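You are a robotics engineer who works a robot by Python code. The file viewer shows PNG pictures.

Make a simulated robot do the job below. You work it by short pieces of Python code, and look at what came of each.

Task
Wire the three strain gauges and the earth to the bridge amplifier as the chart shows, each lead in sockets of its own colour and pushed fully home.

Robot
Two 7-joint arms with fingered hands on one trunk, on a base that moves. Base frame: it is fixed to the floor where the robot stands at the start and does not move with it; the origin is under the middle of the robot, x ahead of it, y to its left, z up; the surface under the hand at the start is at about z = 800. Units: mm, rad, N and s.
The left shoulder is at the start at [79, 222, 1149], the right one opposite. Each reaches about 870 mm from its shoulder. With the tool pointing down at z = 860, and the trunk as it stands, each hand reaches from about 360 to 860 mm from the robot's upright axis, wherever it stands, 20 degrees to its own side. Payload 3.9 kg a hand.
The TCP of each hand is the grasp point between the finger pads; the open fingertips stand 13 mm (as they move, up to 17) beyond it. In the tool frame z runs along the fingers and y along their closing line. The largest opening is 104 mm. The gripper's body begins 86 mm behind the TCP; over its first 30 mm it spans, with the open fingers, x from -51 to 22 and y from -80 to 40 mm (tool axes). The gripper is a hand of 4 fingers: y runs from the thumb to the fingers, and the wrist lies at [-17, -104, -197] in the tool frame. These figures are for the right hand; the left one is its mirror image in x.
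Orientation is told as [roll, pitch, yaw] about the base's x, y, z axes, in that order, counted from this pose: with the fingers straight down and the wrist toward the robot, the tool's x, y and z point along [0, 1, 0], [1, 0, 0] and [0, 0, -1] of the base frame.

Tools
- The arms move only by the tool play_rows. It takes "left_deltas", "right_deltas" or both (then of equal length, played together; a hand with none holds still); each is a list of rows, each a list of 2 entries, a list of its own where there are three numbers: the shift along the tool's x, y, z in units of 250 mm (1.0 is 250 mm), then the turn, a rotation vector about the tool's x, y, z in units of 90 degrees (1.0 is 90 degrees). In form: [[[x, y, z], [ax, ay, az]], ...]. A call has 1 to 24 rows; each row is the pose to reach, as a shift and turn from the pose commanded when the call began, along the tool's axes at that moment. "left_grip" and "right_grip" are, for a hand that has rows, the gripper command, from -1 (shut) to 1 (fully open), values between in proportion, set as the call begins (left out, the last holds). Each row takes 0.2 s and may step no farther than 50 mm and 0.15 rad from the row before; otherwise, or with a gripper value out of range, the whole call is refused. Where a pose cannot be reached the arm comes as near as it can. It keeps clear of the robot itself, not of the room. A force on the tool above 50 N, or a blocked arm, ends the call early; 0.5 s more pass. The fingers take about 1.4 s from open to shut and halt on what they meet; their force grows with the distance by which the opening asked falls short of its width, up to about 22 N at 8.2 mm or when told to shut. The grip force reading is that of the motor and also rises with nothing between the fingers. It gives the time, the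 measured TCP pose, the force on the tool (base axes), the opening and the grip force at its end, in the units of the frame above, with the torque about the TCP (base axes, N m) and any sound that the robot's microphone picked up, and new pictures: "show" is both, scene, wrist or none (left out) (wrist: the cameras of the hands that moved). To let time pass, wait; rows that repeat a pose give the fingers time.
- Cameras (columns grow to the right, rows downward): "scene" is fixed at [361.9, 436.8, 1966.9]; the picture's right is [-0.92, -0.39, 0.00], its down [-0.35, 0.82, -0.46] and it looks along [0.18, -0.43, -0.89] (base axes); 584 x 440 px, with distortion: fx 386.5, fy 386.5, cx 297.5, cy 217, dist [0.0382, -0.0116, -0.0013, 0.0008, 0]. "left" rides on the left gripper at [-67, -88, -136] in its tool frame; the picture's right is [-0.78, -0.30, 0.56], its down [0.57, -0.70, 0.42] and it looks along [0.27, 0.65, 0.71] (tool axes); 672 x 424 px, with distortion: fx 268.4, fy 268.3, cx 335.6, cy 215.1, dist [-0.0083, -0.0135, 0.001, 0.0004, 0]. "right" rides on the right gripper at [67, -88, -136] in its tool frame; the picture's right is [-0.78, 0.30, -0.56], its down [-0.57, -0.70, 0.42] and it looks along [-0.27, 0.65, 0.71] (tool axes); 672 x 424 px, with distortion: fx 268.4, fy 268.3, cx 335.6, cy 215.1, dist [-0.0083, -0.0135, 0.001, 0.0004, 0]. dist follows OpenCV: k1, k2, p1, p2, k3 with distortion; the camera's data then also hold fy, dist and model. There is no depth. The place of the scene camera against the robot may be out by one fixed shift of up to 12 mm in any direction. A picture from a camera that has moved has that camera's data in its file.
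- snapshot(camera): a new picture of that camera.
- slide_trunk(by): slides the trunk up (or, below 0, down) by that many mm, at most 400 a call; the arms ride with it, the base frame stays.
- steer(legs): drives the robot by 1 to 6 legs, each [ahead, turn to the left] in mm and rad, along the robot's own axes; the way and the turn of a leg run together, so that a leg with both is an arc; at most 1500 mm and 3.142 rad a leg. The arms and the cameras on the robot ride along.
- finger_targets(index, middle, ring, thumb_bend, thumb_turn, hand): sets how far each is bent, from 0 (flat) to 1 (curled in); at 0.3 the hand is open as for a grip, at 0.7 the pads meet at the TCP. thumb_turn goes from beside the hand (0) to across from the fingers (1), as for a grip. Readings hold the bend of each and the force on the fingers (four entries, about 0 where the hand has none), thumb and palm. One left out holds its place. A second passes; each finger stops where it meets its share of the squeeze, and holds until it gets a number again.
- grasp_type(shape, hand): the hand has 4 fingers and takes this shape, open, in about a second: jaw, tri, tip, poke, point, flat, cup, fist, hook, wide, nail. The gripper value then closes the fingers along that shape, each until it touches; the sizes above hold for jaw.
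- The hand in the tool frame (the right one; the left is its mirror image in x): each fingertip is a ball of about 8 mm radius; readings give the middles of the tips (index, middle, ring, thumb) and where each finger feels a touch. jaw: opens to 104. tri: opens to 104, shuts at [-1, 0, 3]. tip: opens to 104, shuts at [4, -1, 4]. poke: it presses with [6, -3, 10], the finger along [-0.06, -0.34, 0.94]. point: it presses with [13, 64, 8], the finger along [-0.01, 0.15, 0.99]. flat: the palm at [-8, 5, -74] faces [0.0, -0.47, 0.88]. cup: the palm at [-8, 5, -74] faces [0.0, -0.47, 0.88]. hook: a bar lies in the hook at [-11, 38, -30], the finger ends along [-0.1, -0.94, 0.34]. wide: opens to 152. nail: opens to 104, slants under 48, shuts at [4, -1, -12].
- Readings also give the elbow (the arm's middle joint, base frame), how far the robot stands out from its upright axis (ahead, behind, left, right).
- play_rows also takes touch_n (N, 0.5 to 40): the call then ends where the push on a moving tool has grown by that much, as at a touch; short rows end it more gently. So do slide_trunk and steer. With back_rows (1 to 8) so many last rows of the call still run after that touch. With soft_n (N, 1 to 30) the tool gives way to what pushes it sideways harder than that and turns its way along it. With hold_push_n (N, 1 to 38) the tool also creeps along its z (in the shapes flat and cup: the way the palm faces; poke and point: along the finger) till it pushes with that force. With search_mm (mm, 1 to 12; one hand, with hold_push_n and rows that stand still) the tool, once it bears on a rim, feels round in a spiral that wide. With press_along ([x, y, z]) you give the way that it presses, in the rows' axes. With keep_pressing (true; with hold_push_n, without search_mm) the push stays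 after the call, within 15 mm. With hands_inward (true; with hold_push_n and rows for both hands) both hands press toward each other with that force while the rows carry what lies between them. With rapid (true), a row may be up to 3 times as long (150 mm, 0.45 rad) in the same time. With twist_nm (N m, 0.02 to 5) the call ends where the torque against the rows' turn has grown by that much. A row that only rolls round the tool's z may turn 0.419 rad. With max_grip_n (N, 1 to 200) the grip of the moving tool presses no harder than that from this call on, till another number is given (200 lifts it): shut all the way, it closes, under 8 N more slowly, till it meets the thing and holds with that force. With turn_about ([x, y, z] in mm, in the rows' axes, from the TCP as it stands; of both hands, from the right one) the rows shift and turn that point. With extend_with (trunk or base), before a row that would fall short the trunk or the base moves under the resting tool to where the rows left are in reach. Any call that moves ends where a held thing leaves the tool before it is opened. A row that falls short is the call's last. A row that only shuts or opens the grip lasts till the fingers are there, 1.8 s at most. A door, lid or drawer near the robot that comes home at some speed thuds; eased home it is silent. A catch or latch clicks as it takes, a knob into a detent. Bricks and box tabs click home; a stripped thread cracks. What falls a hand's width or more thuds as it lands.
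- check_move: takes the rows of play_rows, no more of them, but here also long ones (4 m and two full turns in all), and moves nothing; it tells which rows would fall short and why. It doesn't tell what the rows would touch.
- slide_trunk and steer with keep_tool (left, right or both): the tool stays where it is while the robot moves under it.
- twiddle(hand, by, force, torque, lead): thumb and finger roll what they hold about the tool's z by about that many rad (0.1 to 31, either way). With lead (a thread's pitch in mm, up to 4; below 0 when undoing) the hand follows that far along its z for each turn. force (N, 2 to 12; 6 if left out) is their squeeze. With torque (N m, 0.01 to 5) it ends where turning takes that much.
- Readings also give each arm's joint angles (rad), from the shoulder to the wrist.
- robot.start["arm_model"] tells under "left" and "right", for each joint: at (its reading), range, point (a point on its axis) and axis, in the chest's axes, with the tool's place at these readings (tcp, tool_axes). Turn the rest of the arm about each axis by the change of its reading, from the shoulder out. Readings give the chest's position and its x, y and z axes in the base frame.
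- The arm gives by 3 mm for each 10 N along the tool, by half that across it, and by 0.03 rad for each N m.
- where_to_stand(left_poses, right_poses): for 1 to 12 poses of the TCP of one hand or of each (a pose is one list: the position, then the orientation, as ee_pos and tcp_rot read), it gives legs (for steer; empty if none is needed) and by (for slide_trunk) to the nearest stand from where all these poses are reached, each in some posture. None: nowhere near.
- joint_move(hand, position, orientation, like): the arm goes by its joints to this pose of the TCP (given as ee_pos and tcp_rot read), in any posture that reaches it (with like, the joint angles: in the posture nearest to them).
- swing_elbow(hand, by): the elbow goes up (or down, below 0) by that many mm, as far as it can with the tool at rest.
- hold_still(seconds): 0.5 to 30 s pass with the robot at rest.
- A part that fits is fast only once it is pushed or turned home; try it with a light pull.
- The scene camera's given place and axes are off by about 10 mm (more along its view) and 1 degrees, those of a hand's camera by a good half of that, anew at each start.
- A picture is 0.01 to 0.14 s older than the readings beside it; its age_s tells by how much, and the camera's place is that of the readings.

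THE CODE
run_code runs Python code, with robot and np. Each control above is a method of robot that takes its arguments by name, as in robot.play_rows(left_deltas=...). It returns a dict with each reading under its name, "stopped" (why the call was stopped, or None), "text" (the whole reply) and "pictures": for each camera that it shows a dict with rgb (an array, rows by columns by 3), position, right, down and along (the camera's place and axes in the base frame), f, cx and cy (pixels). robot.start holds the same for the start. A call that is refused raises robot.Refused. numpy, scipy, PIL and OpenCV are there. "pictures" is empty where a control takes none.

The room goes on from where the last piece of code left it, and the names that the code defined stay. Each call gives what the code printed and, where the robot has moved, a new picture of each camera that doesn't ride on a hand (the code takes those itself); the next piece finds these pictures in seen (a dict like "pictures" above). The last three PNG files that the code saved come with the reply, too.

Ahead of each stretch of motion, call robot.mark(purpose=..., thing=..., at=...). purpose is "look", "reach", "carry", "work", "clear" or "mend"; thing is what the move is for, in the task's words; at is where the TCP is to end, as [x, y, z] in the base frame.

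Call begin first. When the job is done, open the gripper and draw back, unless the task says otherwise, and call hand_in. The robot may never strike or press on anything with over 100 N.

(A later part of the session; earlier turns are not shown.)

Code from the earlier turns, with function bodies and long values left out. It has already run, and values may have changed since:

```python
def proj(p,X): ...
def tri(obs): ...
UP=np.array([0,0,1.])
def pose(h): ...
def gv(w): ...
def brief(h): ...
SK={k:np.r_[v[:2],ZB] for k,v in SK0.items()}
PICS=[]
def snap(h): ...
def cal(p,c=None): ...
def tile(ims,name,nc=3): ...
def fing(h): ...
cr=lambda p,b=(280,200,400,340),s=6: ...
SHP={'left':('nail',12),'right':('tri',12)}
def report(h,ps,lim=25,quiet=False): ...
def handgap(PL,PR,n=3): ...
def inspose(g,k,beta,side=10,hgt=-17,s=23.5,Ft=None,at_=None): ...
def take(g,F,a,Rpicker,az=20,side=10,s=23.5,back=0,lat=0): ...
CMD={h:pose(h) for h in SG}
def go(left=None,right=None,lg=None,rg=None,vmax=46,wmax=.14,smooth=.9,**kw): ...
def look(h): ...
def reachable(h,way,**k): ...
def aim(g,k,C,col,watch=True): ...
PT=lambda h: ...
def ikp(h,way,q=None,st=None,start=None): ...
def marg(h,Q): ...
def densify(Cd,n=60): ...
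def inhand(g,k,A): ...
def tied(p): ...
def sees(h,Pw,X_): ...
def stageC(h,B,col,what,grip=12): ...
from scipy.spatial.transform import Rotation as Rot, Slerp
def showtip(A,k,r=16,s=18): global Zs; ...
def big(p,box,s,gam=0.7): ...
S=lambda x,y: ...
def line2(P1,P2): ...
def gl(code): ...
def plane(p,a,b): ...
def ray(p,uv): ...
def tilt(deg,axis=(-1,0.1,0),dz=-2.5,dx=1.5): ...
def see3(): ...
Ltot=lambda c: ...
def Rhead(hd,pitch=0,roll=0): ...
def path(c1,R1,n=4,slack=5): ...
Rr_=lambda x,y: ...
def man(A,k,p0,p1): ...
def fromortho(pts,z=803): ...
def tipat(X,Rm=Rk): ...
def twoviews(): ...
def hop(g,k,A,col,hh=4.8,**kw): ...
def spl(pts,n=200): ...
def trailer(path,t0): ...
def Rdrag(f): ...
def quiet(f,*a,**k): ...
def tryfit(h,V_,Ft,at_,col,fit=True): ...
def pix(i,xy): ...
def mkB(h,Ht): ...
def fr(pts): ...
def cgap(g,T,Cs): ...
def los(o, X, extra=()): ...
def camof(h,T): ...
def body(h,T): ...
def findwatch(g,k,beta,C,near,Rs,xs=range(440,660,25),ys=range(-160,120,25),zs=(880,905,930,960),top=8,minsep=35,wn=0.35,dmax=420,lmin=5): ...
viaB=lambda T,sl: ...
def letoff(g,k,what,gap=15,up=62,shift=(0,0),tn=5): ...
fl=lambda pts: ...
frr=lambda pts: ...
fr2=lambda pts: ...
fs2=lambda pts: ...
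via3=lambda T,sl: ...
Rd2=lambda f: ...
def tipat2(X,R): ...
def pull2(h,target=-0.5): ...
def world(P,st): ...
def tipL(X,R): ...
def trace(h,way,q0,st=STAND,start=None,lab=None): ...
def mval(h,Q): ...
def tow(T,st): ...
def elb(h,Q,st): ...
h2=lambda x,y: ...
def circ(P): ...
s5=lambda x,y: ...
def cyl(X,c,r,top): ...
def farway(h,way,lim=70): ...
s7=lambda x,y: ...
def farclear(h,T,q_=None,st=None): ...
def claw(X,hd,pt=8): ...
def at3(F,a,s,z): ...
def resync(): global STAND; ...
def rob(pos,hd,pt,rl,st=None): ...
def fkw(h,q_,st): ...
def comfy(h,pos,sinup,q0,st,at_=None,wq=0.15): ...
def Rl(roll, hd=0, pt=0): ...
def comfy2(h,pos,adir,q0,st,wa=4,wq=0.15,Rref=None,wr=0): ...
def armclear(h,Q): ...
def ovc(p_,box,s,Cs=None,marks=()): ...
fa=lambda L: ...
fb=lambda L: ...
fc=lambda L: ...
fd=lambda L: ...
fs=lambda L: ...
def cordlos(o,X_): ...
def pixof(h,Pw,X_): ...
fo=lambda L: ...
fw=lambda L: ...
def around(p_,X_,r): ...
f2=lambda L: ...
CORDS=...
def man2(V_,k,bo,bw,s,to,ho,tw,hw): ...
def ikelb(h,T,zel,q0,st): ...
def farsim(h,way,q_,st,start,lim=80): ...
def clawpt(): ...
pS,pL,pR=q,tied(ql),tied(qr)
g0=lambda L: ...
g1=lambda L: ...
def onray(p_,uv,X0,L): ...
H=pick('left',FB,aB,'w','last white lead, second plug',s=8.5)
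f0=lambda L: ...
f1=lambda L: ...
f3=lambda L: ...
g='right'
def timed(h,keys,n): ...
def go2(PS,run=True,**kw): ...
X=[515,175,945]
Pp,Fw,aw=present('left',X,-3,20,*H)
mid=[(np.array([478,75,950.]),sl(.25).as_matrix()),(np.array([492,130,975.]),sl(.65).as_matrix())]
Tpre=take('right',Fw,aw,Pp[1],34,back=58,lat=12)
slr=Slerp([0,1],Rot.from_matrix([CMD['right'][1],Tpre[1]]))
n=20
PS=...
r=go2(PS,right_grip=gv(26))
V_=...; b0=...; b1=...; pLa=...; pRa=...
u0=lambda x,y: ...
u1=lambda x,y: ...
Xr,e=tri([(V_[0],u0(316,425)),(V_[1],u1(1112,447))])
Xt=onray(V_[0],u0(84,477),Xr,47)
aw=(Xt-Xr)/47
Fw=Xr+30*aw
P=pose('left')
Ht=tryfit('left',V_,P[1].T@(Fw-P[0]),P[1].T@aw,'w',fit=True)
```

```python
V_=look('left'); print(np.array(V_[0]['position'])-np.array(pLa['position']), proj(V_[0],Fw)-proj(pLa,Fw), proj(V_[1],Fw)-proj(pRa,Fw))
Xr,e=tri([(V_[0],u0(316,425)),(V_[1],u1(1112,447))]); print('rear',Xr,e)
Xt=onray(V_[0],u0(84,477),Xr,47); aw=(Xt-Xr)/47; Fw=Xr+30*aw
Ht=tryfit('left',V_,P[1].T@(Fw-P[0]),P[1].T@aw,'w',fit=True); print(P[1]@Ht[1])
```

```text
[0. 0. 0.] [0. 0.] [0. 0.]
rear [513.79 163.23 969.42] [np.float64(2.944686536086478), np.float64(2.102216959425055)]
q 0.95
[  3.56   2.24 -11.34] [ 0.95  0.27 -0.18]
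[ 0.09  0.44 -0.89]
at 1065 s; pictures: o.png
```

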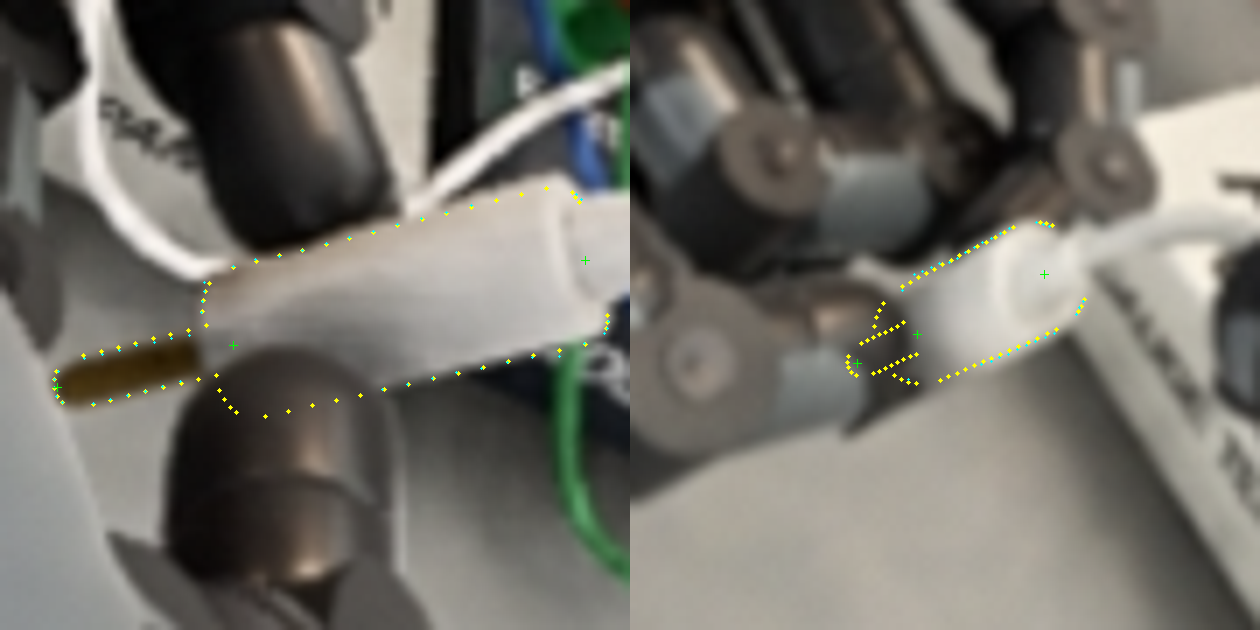

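```python
r=robot.snapshot(camera='left'); print([k_ for k_ in r if 'ee_pos' in k_], r.get('left_ee_pos'), r.get('right_ee_pos'), pose('left')[0], pose('right')[0])
print(camof('left',pose('left')), V_[0]['position'], camof('right',pose('right')), V_[1]['position'])
```

```text
[] None None [516.8 164.2 942.3] [ 517.1  138.  1021.1]
[ 449.09  274.68 1060.36] [ 459.29  265.67 1053.5 ] [ 385.94  100.64 1131.23] [ 382.83  101.82 1128.02]
at 1065 s; pictures: none, as the robot has not moved
```

```python
for p_ in PICS[-40:]:
    if p_['cam']!='scene':
        t0,R0_=p_['tcp']; print(p_['id'],p_['cam'],round(p_['t'],1),(R0_.T@(p_['pos0']-t0)).round(1),np.rad2deg(Rot.from_matrix(R0_.T@p_['R0']).as_rotvec()).round(2))
```

```text
619 left 973.1 [ -69.2  -88.7 -136.1] [ -36.15  -46.86 -139.75]
620 left 978.0 [ -65.2  -88.8 -134.7] [ -35.83  -47.03 -139.93]
621 left 983.1 [ -67.9  -89.  -135.4] [ -36.11  -46.9  -139.88]
622 left 985.1 [ -67.1  -88.5 -134. ] [ -36.01  -46.98 -139.86]
626 left 1006.4 [ -68.8  -90.3 -137.9] [ -36.02  -47.15 -139.76]
629 left 1018.2 [ -66.4  -89.5 -136.5] [ -35.93  -46.94 -139.81]
630 right 1018.2 [  68.9  -90.2 -136.5] [-36.01  46.9  139.83]
631 left 1021.4 [ -65.5  -87.3 -136.8] [ -36.    -46.98 -139.69]
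632 right 1021.4 [  67.1  -89.6 -137.1] [-35.94  47.03 139.7 ]
633 left 1021.4 [ -65.5  -87.3 -136.8] [ -36.    -46.98 -139.69]
634 right 1021.4 [  67.1  -89.6 -137.1] [-35.94  47.03 139.7 ]
635 left 1024.4 [ -65.2  -87.2 -137.1] [ -35.87  -47.   -139.89]
636 right 1024.4 [  68.6  -89.7 -137.3] [-36.12  47.01 139.76]
637 right 1029.1 [  67.8  -90.4 -136.9] [-35.94  46.86 139.85]
638 left 1029.1 [ -67.1  -86.9 -137.7] [ -35.98  -47.08 -139.88]
640 left 1029.1 [ -67.1  -86.9 -137.7] [ -35.98  -47.08 -139.88]
641 left 1032.1 [ -65.9  -89.7 -135.4] [ -35.9   -46.97 -139.84]
642 left 1032.1 [ -65.9  -89.7 -135.4] [ -35.9   -46.97 -139.84]
643 left 1032.1 [ -65.9  -89.7 -135.4] [ -35.9   -46.97 -139.84]
644 left 1037.3 [ -67.6  -89.3 -134.4] [ -36.04  -46.94 -139.83]
645 right 1041.6 [  68.   -89.8 -136.8] [-35.91  47.14 139.65]
646 left 1041.6 [ -66.5  -89.5 -134.8] [ -35.97  -47.04 -139.76]
647 right 1048.0 [  65.7  -89.2 -137.4] [-35.98  46.99 139.67]
648 left 1048.0 [ -66.9  -89.4 -134.6] [ -36.09  -47.03 -139.82]
650 left 1054.1 [ -67.2  -89.2 -134.1] [ -36.03  -46.76 -139.86]
651 right 1054.1 [  65.9  -89.7 -139.3] [-35.91  47.   139.78]
653 left 1060.7 [ -65.6  -88.1 -135.7] [ -35.92  -47.09 -139.88]
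654 right 1060.7 [  67.   -89.8 -137.7] [-36.03  46.9  139.84]
655 left 1065.2 [ -67.3  -85.  -136.7] [ -36.1   -47.17 -139.95]
656 right 1065.2 [  67.6  -90.9 -137.6] [-35.95  46.93 139.84]
657 left 1065.2 [ -67.3  -85.  -136.7] [ -36.1   -47.17 -139.95]
658 right 1065.2 [  67.6  -90.9 -137.6] [-35.95  46.93 139.84]
at 1065 s; pictures: none, as the robot has not moved
```

```python
P=pose('left'); Fw=P[0]+P[1]@Ht[0]; aw=P[1]@Ht[1]; SHP['right']=('tri',26)
way=[take('right',Fw,aw,P[1],34,10,back=24,lat=2),take('right',Fw,aw,P[1],34,10,s=22.5)]
Pc=(P[0]+P[1]@np.array([0,3.,0]),P[1]); print(handgap(Pc,way[-1],2))
if reachable('right',way):
    robot.mark(purpose='reach',thing='last white plug',at=way[-1][0].tolist())
    go(right=way,vmax=24,wmax=.11,smooth=.5); fing('left'); brief('left')
    V_=look('left'); P=pose('left')
    Ht=tryfit('left',V_,P[1].T@(Fw-P[0]),P[1].T@aw,'w',fit=True)
    tile([big(V_[0],(260,170,520,400),3,1.0),big(V_[1],(240,194,500,424),3,1.0)],'p.png',2)
    B,Fw,aw=mkB('left',Ht); d=B[2]-22.5*B[3]-PT('right'); B=(B[0],B[1],B[2],B[3],d); print(B)
```

```text
[(2.0, 'itip', 'mn'), (2.7, 'itip', 'mtip')]
right t 1066.5 stop: None p [512.1, 165.3, 963.3] F [-0.8, -0.2, 0.5] T [-0.02, 0.01, -0.01] gap 25.4 grip 0.1 ff [0.0, 0.1, 0.0, 0.1, 0.0, 0.0] q [1.058, 1.068, -1.026, 2.21, -2.567, 0.759, -1.772]
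   err [-1.65 -0.09 -1.93] [-0.24 -0.   -0.2 ]
left bend [0.75, 0.99, 1.0, 0.5, 1.0] ff [4.4, 0.0, 0.1, 0.1, 4.9, 0.0] tips [-8.0, 8.7, -11.9] [-0.8, -13.4, -14.2] touch [[-7.0, 3.4, -10.6], None, None, [-2.4, -7.3, -11.8]] gap 7.5 F [-0.02, 0.02, -0.26]
left t 1066.5 stop: None p [516.5, 164.1, 942.5] F [0.7, -0.3, -0.2] T [-0.02, 0.02, -0.02] gap 7.5 grip 5.3 ff [4.4, 0.0, 0.1, 0.1, 4.9, 0.0] q [-0.045, 0.199, -0.115, 2.297, 0.929, -1.182, 0.986]
q 0.96
[  3.64   2.01 -11.21] [ 0.97  0.23 -0.11]
(array([  3.64,   2.01, -11.21]), array([ 0.97,  0.23, -0.11]), array([-1.79, -0.79, 24.65]), array([-0.03, -0.24,  0.97]), array([ 0.95,  3.31, -1.18]))
at 1066 s; pictures: scene, o.png, p.png
```

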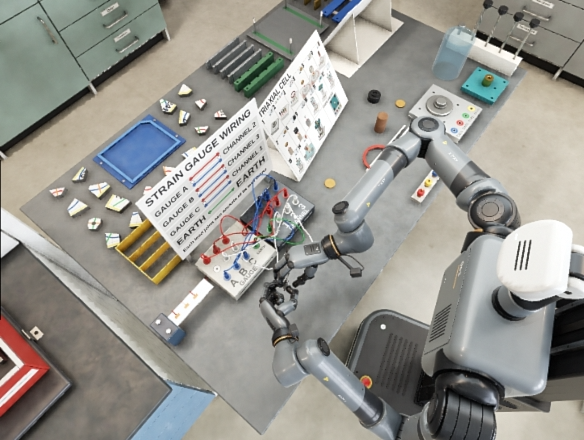

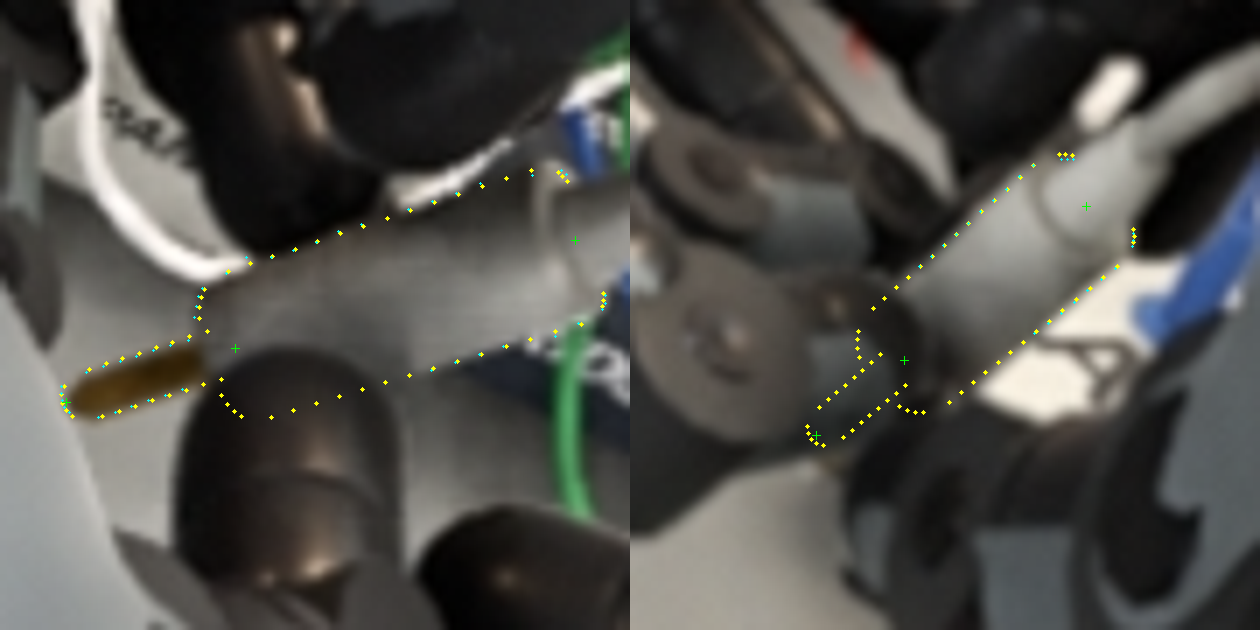

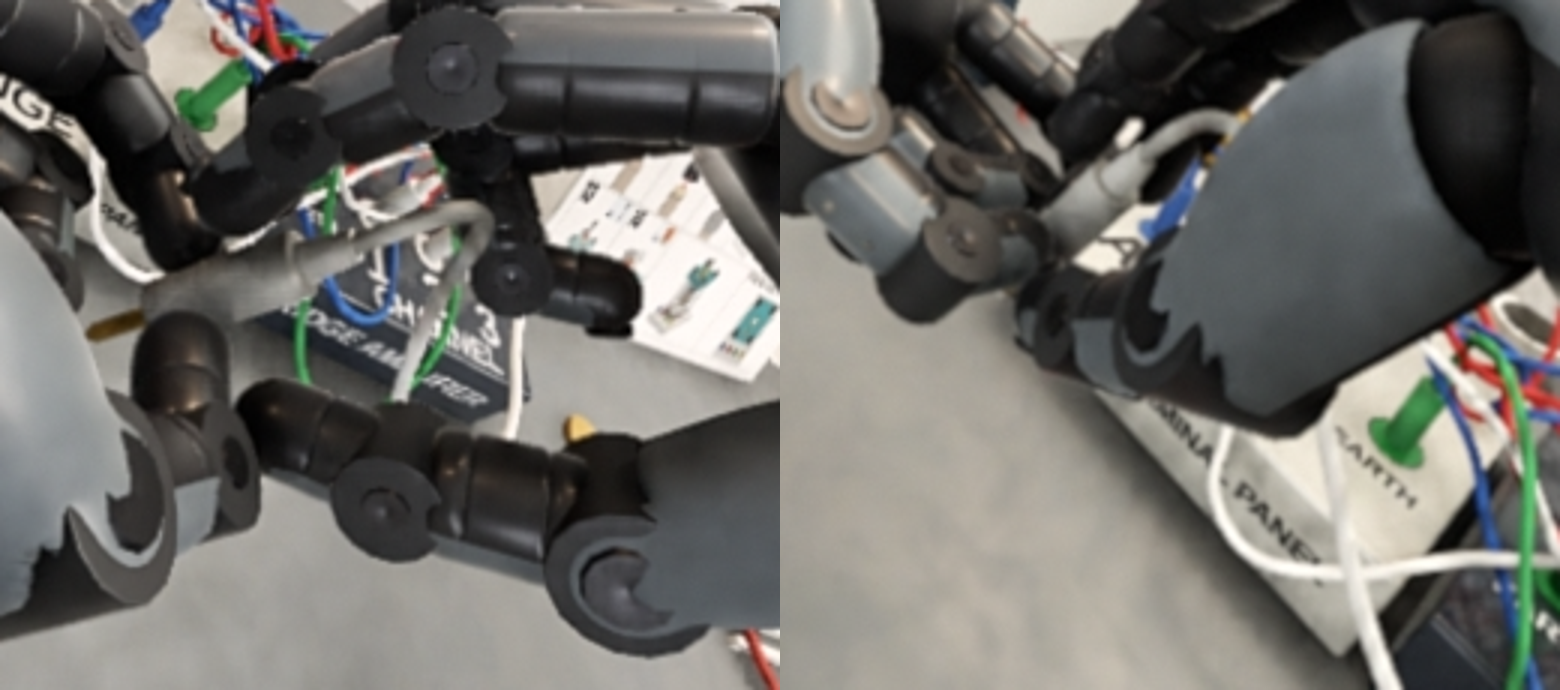

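```python
B=(B[0],B[1],B[2],B[3],B[4]*np.array([1,.8,1]))
C=stageC('left',B,'w','last white plug'); print(C)
pLc=snap('left'); q=snap('scene'); k='Aw'; Xc=SK[k]+[0,0,35]
vs=[tied(pLc),tied(cal(PICS[[p_['id'] for p_ in PICS if p_['cam']=='right' and 942<p_['t']<944][-1]])),tied(pR),q]
for p_ in vs: print(proj(p_,SK[k]).round(0),np.array(p_['position']).round(0))
BX=[around(vs[0],Xc,70),around(vs[1],Xc,70),around(vs[2],Xc,70),around(q,Xc,35)]; print(BX)
mk=[SK[k]+[0,0,h_] for h_ in (0,20,40,60)]
tile([ovc(v,b,s_,marks=mk) for v,b,s_ in zip(vs,BX,(6,6,6,12))],'p.png',2)
```

```text
right bend [0.68, 0.7, 1.0, 0.7, 1.0] ff [5.8, 5.0, 0.1, 0.0, 12.8, 0.1] tips [8.1, 10.3, 3.7] [-0.7, -10.4, 3.1] touch [[3.6, 6.5, 2.8], [-5.8, 4.7, 2.4], None, [-0.2, -5.9, 5.8]] gap 1.3 F [-1.07, -1.36, 0.09]
left bend [0.75, 0.99, 1.0, 0.5, 1.0] ff [5.3, 0.0, 0.1, 0.1, 8.1, 0.0] tips [-8.0, 8.7, -11.9] [-1.0, -12.3, -14.1] touch [[-5.9, 4.0, -11.5], None, None, [-3.3, -9.9, -10.5]] gap 7.8 F [1.11, 1.13, -0.33]
right bend [0.67, 0.69, 1.0, 0.7, 1.0] ff [5.4, 4.7, 0.0, 0.0, 9.1, 0.1] tips [7.6, 11.0, 3.3] [-0.5, -9.9, 3.6] touch [[3.8, 6.6, 3.2], [-6.4, 6.5, 4.3], None, [1.1, -3.2, 4.9]] gap 0.0 F [-1.07, -1.36, 0.09]
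held F [-1.45 -1.93 28.6 ] a [-0.04 -0.14  0.99] tip [-2.1  -4.26 45.43] theta 87.8 side -7.9 grip s 24.8
(array([-1.45, -1.93, 28.6 ]), array([-0.04, -0.14,  0.99]))
[269. 144.] [ 454.  301. 1056.]
[196. 190.] [ 579.  140. 1088.]
[121.  82.] [ 413. -127. 1157.]
[217. 268.] [ 366.  445. 1960.]
[(213, 55, 353, 195), (133, 99, 273, 239), (45, 0, 185, 140), (179, 229, 249, 299)]
at 1071 s; pictures: scene, o.png, p.png
```

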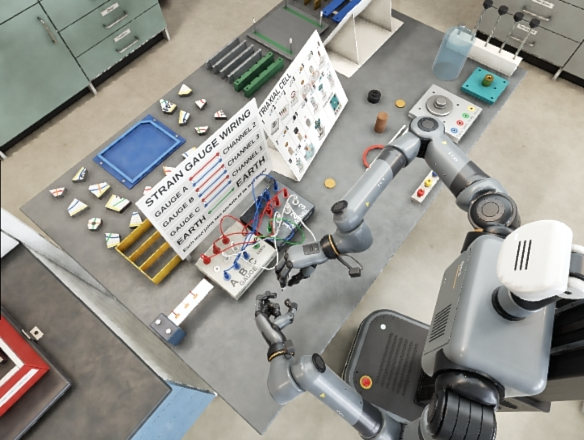

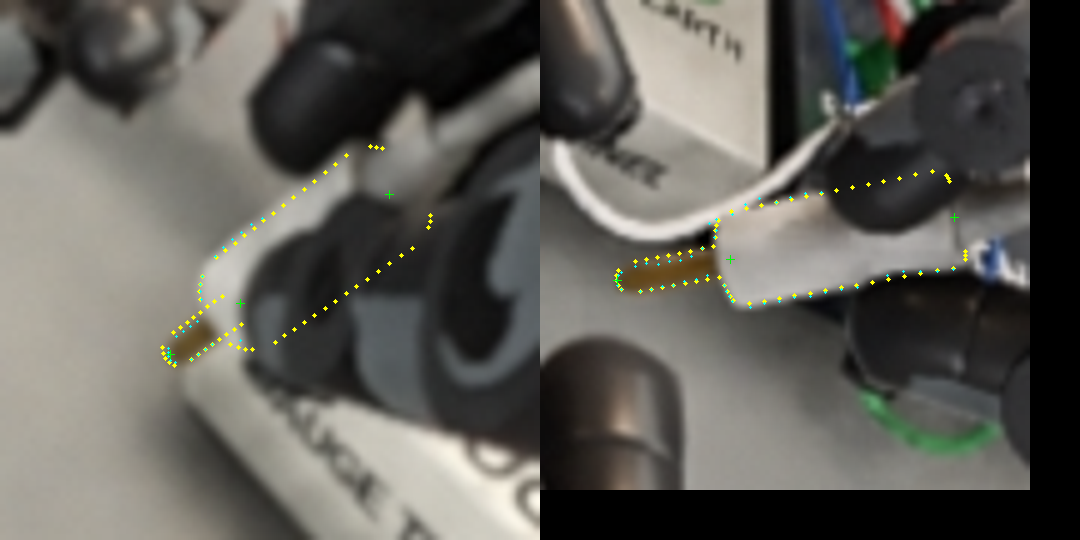

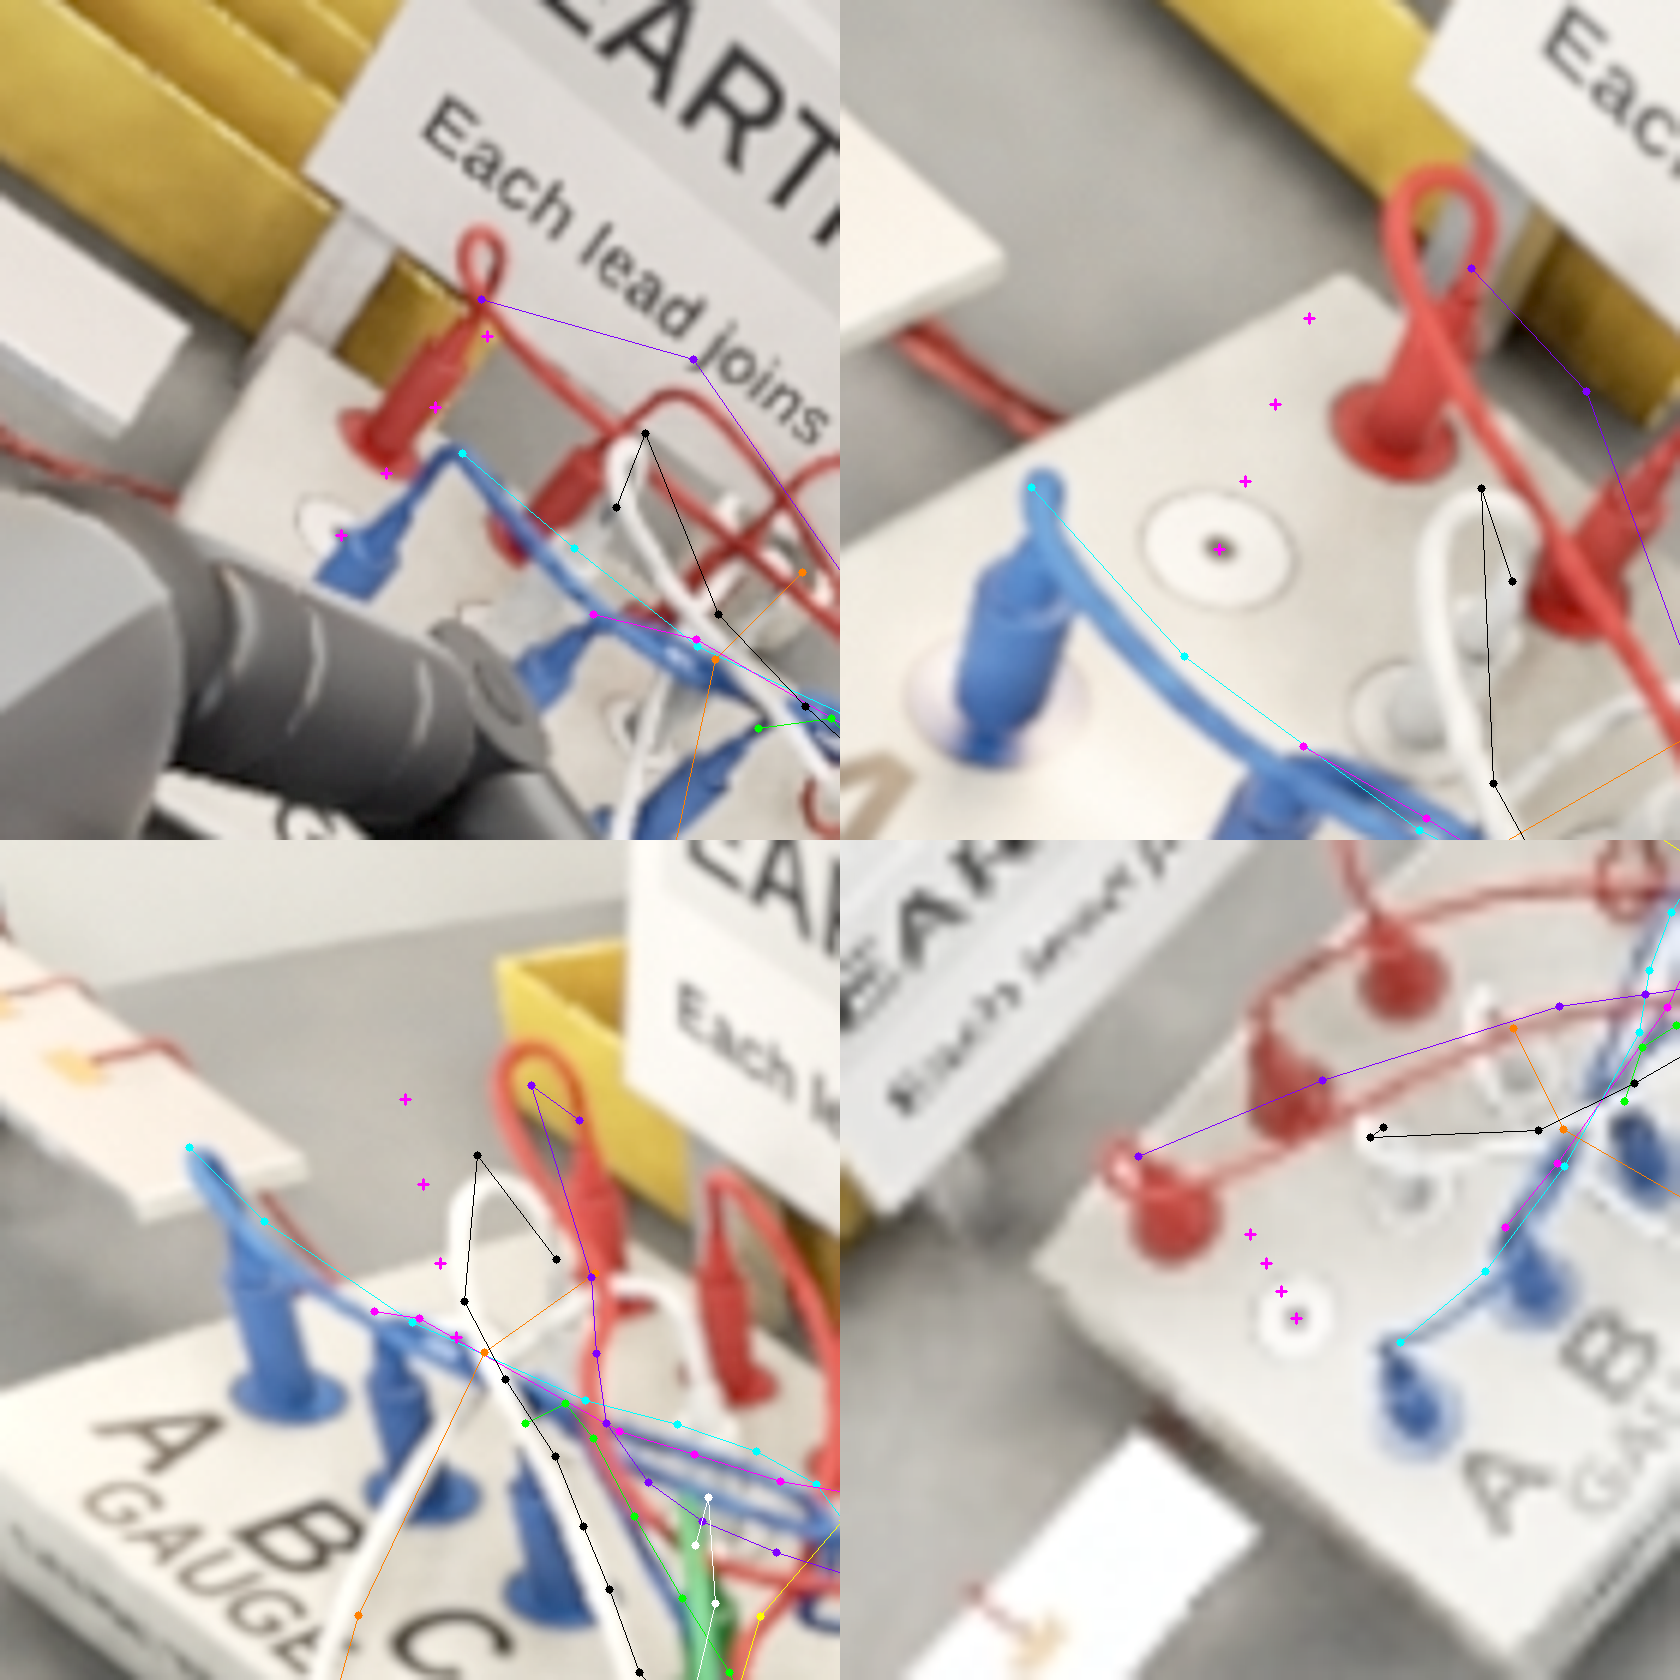

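```python
CORDS[6]=[(785,165,890),(783,170,905),(772,170,910),(758,158,908),(740,140,910),(720,120,915)]+CORDS[6][2:]
CORDS[5]=[(733,135,890),(731,143,904),(722,147,907),(706,137,905)]+CORDS[5][2:]
allc=np.vstack([densify(np.array(c,float)[:,:3]) for c in CORDS])
SHP['right']=('tri',8); SHP['left']=('nail',24); beta=22
for b_ in (14,22,30):
    Tl=inspose(g,k,b_,Ft=C[0],at_=C[1]); T=inspose(g,k,b_,hgt=5,Ft=C[0],at_=C[1]); o=camof(g,T)
    ab=np.array([np.r_[SK['Ab'][:2],z_,6 if z_<876 else 3] for z_ in range(846,905,4)])
    print(b_,o.round(0),'Ab los',round(los(o,SK[k],[ab]),1),round(los(o,SK[k]+[0,0,6],[ab]),1),cordlos(o,SK[k]),cordlos(o,SK[k]+[0,0,6]),cgap(g,Tl,[CORDS[i] for i in (0,5,6)])); report(g,[Tl])
Ws=findwatch('right',k,beta,C,np.array([560,280,920.]),[(hd,pt,rl) for hd in (-60,-45,-30) for pt in (-15,-30) for rl in (0,-25,-50)],xs=range(560,720,25),ys=range(260,420,25),zs=(880,905,930),top=10,minsep=35,wn=0.3)
for W_ in Ws:
    o=camof('left',W_); print(o.round(0),round(los(o,SK[k],[ab]),1),pixof('left',W_,SK[k]),marg('left',ikp('left',[W_]))); report('left',[W_],lim=40)
```

```text
14 [ 639.  241. 1020.] Ab los 12.7 12.7 15.3 15.6 [(-2.3, 'tmcp'), (-1.3, 'rdip'), (-8.9, 'mpip')]
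right 1 rows {'boxes': (12.6, 'tn2', 0), 'plugAb': (8.5, 'tip_', 0), 'plugBw': (17.0, 'rdip', 0), 'plugAr': (10.1, 'mdip', 0)}
22 [ 631.  226. 1020.] Ab los 4.2 5.1 9.1 10.0 [(-0.4, 'tmcp'), (2.5, 'rdip'), (-11.0, 'mpip')]
right 1 rows {'boxes': (12.6, 'tn2', 0), 'plugAb': (10.0, 'tip_', 0), 'plugBw': (18.0, 'rdip', 0), 'plugAr': (8.8, 'mdip', 0)}
30 [ 625.  210. 1020.] Ab los -3.2 0.3 3.9 5.9 [(2.4, 'tmcp'), (6.7, 'rdip'), (-10.3, 'mpip')]
right 1 rows {'boxes': (12.6, 'tn2', 0), 'plugBb': (23.0, 'tmcp', 0), 'plugAb': (11.9, 'tip_', 0), 'plugBw': (19.6, 'rdip', 0), 'plugAr': (8.2, 'mdip', 0)}
[710. 285. 880.] (-45, -15, -50) dist 287 sep -44 los 23.8 gap 73
[710. 285. 880.] (-60, -15, -25) dist 284 sep -39 los 22.1 gap 58
[710. 285. 880.] (-30, -15, -50) dist 283 sep -36 los 22.2 gap 80
[710. 285. 880.] (-45, -30, -50) dist 288 sep -36 los 24.4 gap 81
[710. 285. 880.] (-60, -30, -25) dist 288 sep -35 los 24.5 gap 70
[710. 310. 880.] (-60, -15, -50) dist 308 sep -53 los 26.1 gap 90
[710. 285. 905.] (-45, -15, -50) dist 302 sep -44 los 22.2 gap 70
[710. 285. 905.] (-60, -15, -25) dist 299 sep -39 los 20.4 gap 56
[710. 285. 905.] (-30, -15, -50) dist 298 sep -36 los 20.4 gap 77
[710. 310. 880.] (-60, -15, -25) dist 302 sep -41 los 23.4 gap 82
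[ 653.  398. 1001.] 29.8 [359. 225.] m0.31(j4) |q6|min 1.23 e0
left 1 rows {'beam': (8.0, 'rdip', 0), 'bench': (13.7, 'w1', 0), 'post': (7.6, 'palm1', 0)}
[ 637.  382. 1007.] 27.5 [346. 207.] m0.27(j4) |q6|min 1.23 e0
left 1 rows {'beam': (26.8, 'rdip', 0)}
[ 626.  380. 1001.] 26.1 [386. 238.] m0.29(j4) |q6|min 1.21 e0
left 1 rows {'beam': (9.3, 'rpip', 0), 'bench': (17.1, 'wrist', 0), 'post': (7.5, 'palm1', 0)}
[618. 396. 979.] 26.0 [377. 251.] m0.29(j4) |q6|min 1.18 e0
left 1 rows {'beam': (10.8, 'rpip', 0), 'bench': (-11.8, 'wrist', 0), 'post': (2.0, 'palm1', 0)}
[612. 395. 975.] 25.3 [364. 232.] m0.27(j4) |q6|min 1.20 e0
left 1 rows {'beam': (24.4, 'rdip', 0), 'bench': (25.3, 'wrist', 0), 'post': (34.5, 'palm1', 0)}
[ 685.  434. 1001.] 32.9 [339. 207.] m0.06(j4) |q6|min 1.23 e68
left 1 rows {'beam': (6.8, 'rdip', 0), 'bench': (4.0, 'flange', 0), 'post': (6.9, 'palm1', 0)}
[ 653.  398. 1026.] 29.8 [353. 244.] m0.30(j4) |q6|min 1.23 e0
left 1 rows {'beam': (32.1, 'rdip', 0), 'bench': (37.8, 'flange', 0), 'post': (32.2, 'palm1', 0)}
[ 637.  382. 1032.] 27.5 [351. 226.] m0.27(j4) |q6|min 1.23 e0
left 1 rows {}
[ 626.  380. 1026.] 26.1 [379. 256.] m0.29(j4) |q6|min 1.22 e0
left 1 rows {'beam': (34.3, 'rpip', 0), 'post': (32.2, 'palm1', 0)}
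[ 637.  407. 1007.] 28.5 [354. 193.] m0.27(j4) |q6|min 1.23 e0
left 1 rows {'beam': (27.2, 'rdip', 0), 'post': (24.4, 'rdip', 0)}
at 1071 s; pictures: none, as the robot has not moved
```

```python
beta=19; Tl=inspose(g,k,beta,Ft=C[0],at_=C[1]); T5=inspose(g,k,beta,hgt=5,Ft=C[0],at_=C[1]); og=camof(g,T5)
pb_=np.vstack([[np.r_[SK[kk][:2],z_,6 if z_<876 else 3] for z_ in range(846,900,4)] for kk in ('Ab','Bb','Bw')])
for pos,rr in (((650,305,915),(-45,-15,-35)),((675,300,920),(-55,-15,-30)),((560,280,865),(20,-30,0)),((545,270,860),(20,-30,0)),((540,250,860),(10,-30,0)),((540,265,860),(15,-35,-10)),((530,230,860),(0,-30,-10))):
    W_=(np.array(pos,float),Rhead(*rr)); o=camof('left',W_); v=SK[k]-o; u2=SK[k]-og
    print(pos,rr,o.round(0),'d',round(np.linalg.norm(v)),'ang',round(np.rad2deg(np.arccos(v@u2/np.linalg.norm(v)/np.linalg.norm(u2)))),'los',round(los(o,SK[k],[pb_,body(g,T5)]),1),round(los(o,SK[k]+[0,0,7],[pb_,body(g,T5)]),1),cordlos(o,SK[k]),pixof('left',W_,SK[k]),sees('left',W_,SK[k]),handgap(W_,Tl,1),marg('left',ikp('left',[W_]))); report('left',[W_],lim=45)
```

```text
(650, 305, 915) (-45, -15, -35) [ 570.  395. 1042.] d 343 ang 26 los 20.6 18.9 41.4 [335. 214.] False [(55.2, 'ipip', 'cam')] m0.26(j4) |q6|min 1.23 e0
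left 1 rows {}
(675, 300, 920) (-55, -15, -30) [ 603.  396. 1048.] d 332 ang 27 los 24.2 18.9 43.4 [334. 225.] False [(57.5, 'ipip', 'cam')] m0.26(j4) |q6|min 1.23 e0
left 1 rows {}
(560, 280, 865) (20, -30, 0) [447. 168. 939.] d 312 ang 43 los 7.1 7.0 39.2 [482. 111.] True [(70.3, 'imcp', 'cam')] m0.13(j4) |q6|min 1.21 e0
left 1 rows {}
(545, 270, 860) (20, -30, 0) [432. 158. 934.] d 326 ang 45 los 8.4 8.4 39.3 [467. 109.] True [(81.2, 'ipip', 'cam')] m0.12(j4) |q6|min 1.21 e0
left 1 rows {}
(540, 250, 860) (10, -30, 0) [410. 159. 934.] d 347 ang 46 los 7.9 8.0 40.4 [417. 136.] True [(80.3, 'ipip', 'cam')] m0.12(j4) |q6|min 1.13 e0
left 1 rows {}
(540, 265, 860) (15, -35, -10) [409. 173. 932.] d 347 ang 45 los 6.1 6.2 42.3 [460. 152.] True [(87.6, 'ipip', 'cam')] m0.11(j4) |q6|min 0.87 e0
left 1 rows {'table': (44.2, 'tip_', 0)}
(530, 230, 860) (0, -30, -10) [386. 177. 944.] d 373 ang 44 los 5.5 5.5 42.1 [377. 168.] True [(87.2, 'ipip', 'cam')] m0.13(j4) |q6|min 0.86 e0
left 1 rows {}
at 1071 s; pictures: none, as the robot has not moved
```

```python
T=inspose(g,k,beta,hgt=42,Ft=C[0],at_=C[1]); Ww=(np.array([560,274,868.]),Rhead(20,-30,0))
sl=Slerp([0,1],Rot.from_matrix([CMD['right'][1],T[1]])); sll=Slerp([0,1],Rot.from_matrix([CMD['left'][1],Ww[1]]))
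n=20; pl=CMD['left'][0]
PS={'right':timed('right',[(.25,(np.array([535,160,1052.]),sl(.35).as_matrix())),(.5,(np.array([645,168,1042.]),sl(.8).as_matrix())),(.74,(T[0]+[-6,0,62],T[1])),(1,T)],n),
    'left':timed('left',[(.25,(pl+[4,40,-14],sll(.12).as_matrix())),(.6,(np.array([538,268,895.]),sll(.6).as_matrix())),(1,Ww)],n)}
print(T[0],[min(x[0] for x in cgap('right',P_,CORDS)) for P_ in PS['right']]); print(marg('right',ikp('right',PS['right'][3::4])),marg('left',ikp('left',PS['left'][3::4])))
robot.mark(purpose='carry',thing='last white plug to Gauge A white socket',at=Tl[0].tolist())
r=go2(PS,right_grip=-1,max_grip_n=12)
if r is not None:
    fing('right'); A=aim(g,k,C,'w'); tile([cr(A[2][0],(0,0,672,424),1),cr(A[2][1],(0,0,672,424),1)],'p.png',2)
```

```text
[742.78 176.24 931.65] [143.7, 151.4, 160.9, 170.2, 177.5, 182.3, 179.4, 167.5, 144.8, 126.6, 108.7, 90.5, 75.2, 61.1, 48.4, 37.7, 28.9, 22.0, 16.6, 12.0]
m0.33(j4) |q6|min 0.83 e0 m0.12(j4) |q6|min 1.21 e0
right max step 40.3 0.089
right 20 rows {}
left max step 12.6 0.166
left 20 rows {}
hands (32.5, 'itip', 'in')
dist [51, 64, 79, 98, 119, 137, 149, 161, 180, 202, 220, 235, 240, 236, 232, 228, 224, 221, 219, 217]
True
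Traceback (most recent call last):
  File "code528", line 8, in <module>
    r=go2(PS,right_grip=-1,max_grip_n=12)
  File "code512", line 15, in go2
    r=upd(robot.play_rows(**args,**kw))
          ~~~~~~~~~~~~~~~^^^^^^^^^^^^^
Refused: row 9 steps farther than a row can; nothing moved
at 1071 s; pictures: scene
```

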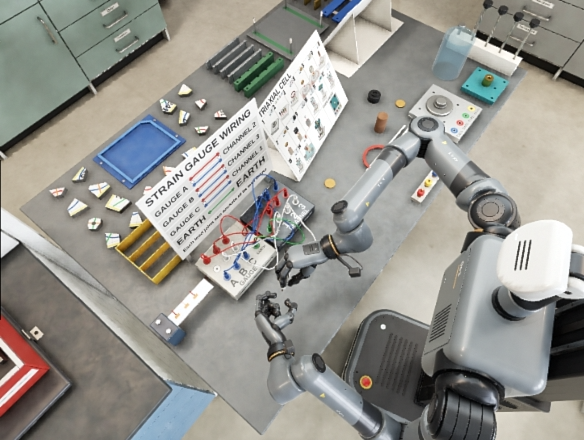

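```python
PS['left']=timed('left',[(.25,(pl+[4,40,-14],sll(.22).as_matrix())),(.6,(np.array([538,268,895.]),sll(.58).as_matrix())),(1,Ww)],n)
r=go2(PS,right_grip=-1,max_grip_n=12)
if r is not None:
    fing('right'); A=aim(g,k,C,'w'); tile([cr(A[2][0],(0,0,672,424),1),cr(A[2][1],(0,0,672,424),1)],'p.png',2)
```

```text
right max step 40.3 0.089
right 20 rows {}
left max step 12.6 0.125
left 20 rows {}
hands (32.4, 'itip', 'in')
dist [51, 64, 79, 98, 119, 137, 149, 161, 180, 202, 220, 235, 240, 236, 232, 228, 224, 221, 219, 217]
True
right t 1076.0 stop: None p [743.6, 175.4, 931.8] F [0.2, 0.4, 0.2] T [-0.01, 0.01, -0.02] gap 0.0 grip 8.3 ff [6.4, 5.9, 0.0, 0.1, 8.8, 0.1] q [1.475, 0.417, -1.199, 0.97, -2.229, 1.031, -2.208]
left t 1076.0 stop: None p [561.3, 274.1, 867.3] F [0.0, -0.4, 0.6] T [-0.01, 0.0, 0.01] gap 24.8 grip 0.1 ff [0.1, 0.1, 0.0, 0.0, 0.1, 0.0] q [0.028, 0.377, -0.641, 2.093, -0.707, -1.3, 1.11]
right bend [0.67, 0.7, 1.0, 0.7, 1.0] ff [6.4, 5.9, 0.0, 0.1, 8.8, 0.1] tips [7.6, 11.0, 3.3] [-0.8, -9.4, 3.2] touch [[4.6, 7.6, 4.1], [-5.9, 6.0, 4.3], None, [0.1, -3.4, 4.3]] gap 0.0 F [-1.07, -1.36, 0.09]
sockets used [1, 0]
held F [-1.21 -1.36 29.87] a [-0.12 -0.1   0.99] tip [-3.25 -3.11 46.65] theta 83.1 side -5.9 grip s 24.2
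tip - socket [ 2.16 -2.03 41.56] axis [ 0.04 -0.08 -1.  ]
at 1076 s; pictures: scene, o.png, p.png
```

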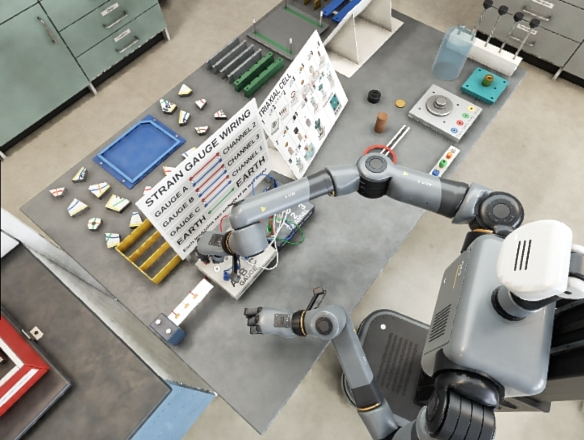

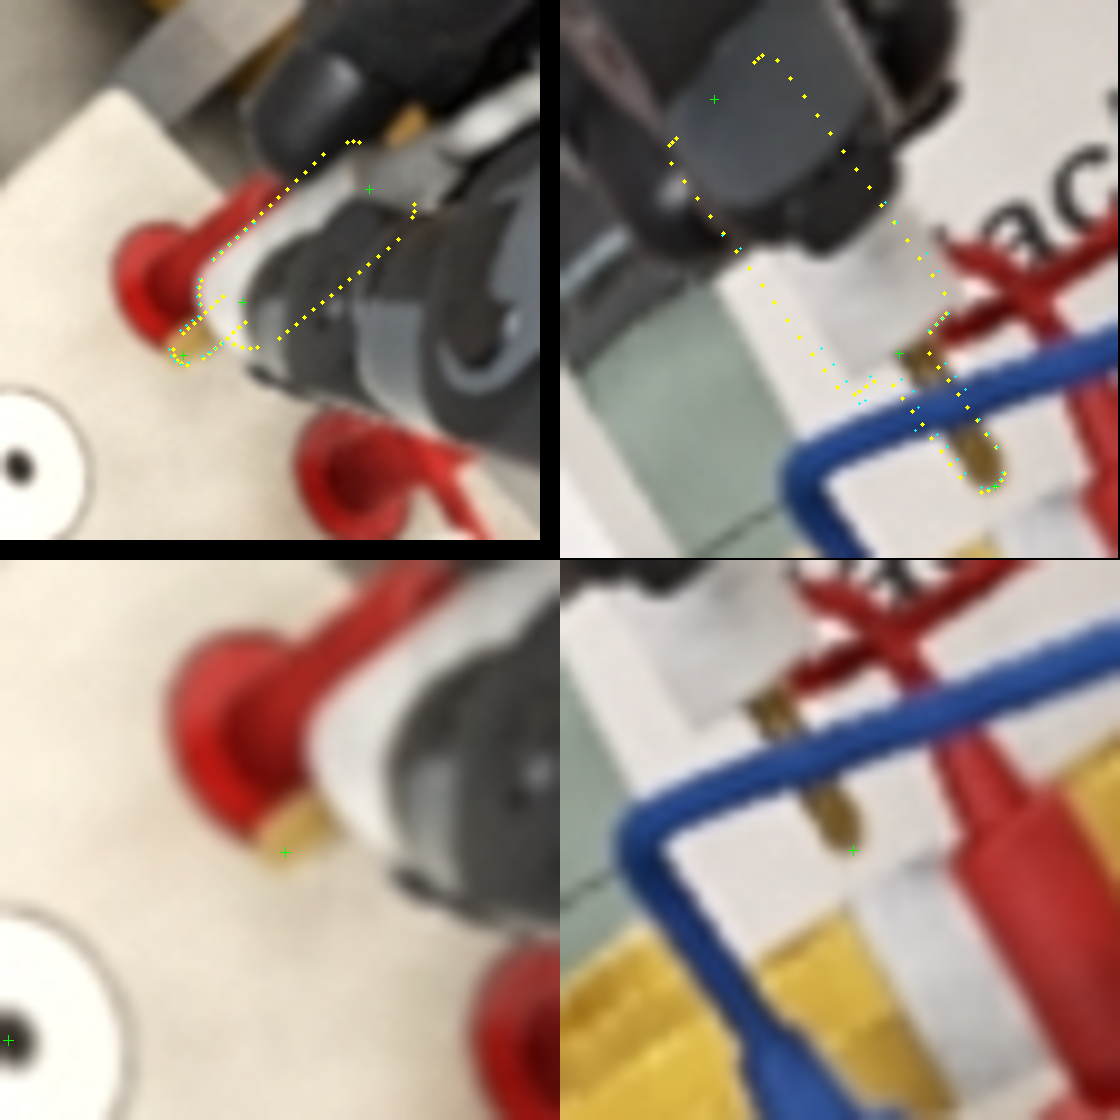

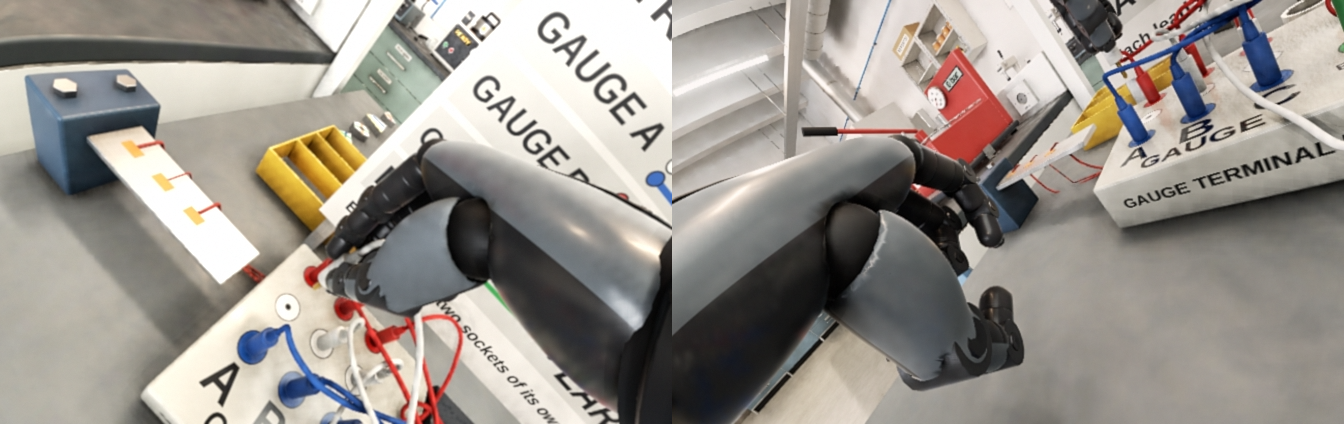

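```python
C_=inhand(g,k,A); d,aw=A[0],A[1]
p,R=CMD[g]; pm=pose(g)[0]; tipc=SK[k]+d-pm+p
Rr=Rot.from_rotvec(np.cross(aw,-UP)*.6).as_matrix()
way=[(tipc+np.array(o_)-d+Rr@(p-tipc),Rr@R) for o_ in ((0.6,-0.6,25),(0.4,-0.4,7))]
for T_ in way: report(g,[T_])
go(right=way,vmax=8,wmax=.04,smooth=.4,touch_n=5); fing(g)
V_=[tied(x) for x in look(g)]; p,R=pose(g); print('dead reckoned',p+R@(C_[0]+17*C_[1])-SK[k])
bo=around(V_[0],SK[k]+[0,0,12],45); bw=around(V_[1],SK[k]+[0,0,12],45); print(bo,bw)
tile([big(V_[0],bo,10,1.3),big(V_[1],bw,10,1.3)],'o.png',2)
```

```text
right 1 rows {}
right 1 rows {'plugAb': (18.6, 'tn1', 0), 'plugAr': (22.0, 'mtip', 0)}
right t 1077.8 stop: None p [740.4, 175.6, 896.2] F [-0.1, -0.8, 0.2] T [0.03, 0.0, 0.0] gap 0.0 grip 8.1 ff [6.3, 6.1, 0.0, 0.1, 8.8, 0.1] q [1.417, 0.407, -1.208, 0.949, -2.227, 0.962, -2.19]
   err [-1.97  0.38 -1.02] [-0.25  0.06  0.11]
right bend [0.67, 0.7, 1.0, 0.7, 1.0] ff [6.3, 6.1, 0.0, 0.1, 8.8, 0.1] tips [7.6, 11.0, 3.3] [-0.8, -9.4, 3.2] touch [[4.1, 8.1, 4.6], [-6.1, 6.2, 3.5], None, [0.4, -3.4, 3.9]] gap 0.0 F [-1.07, -1.36, 0.09]
dead reckoned [-2.13  0.44  5.38]
(274, 240, 364, 330) (422, 61, 512, 151)
at 1078 s; pictures: scene, o.png
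```

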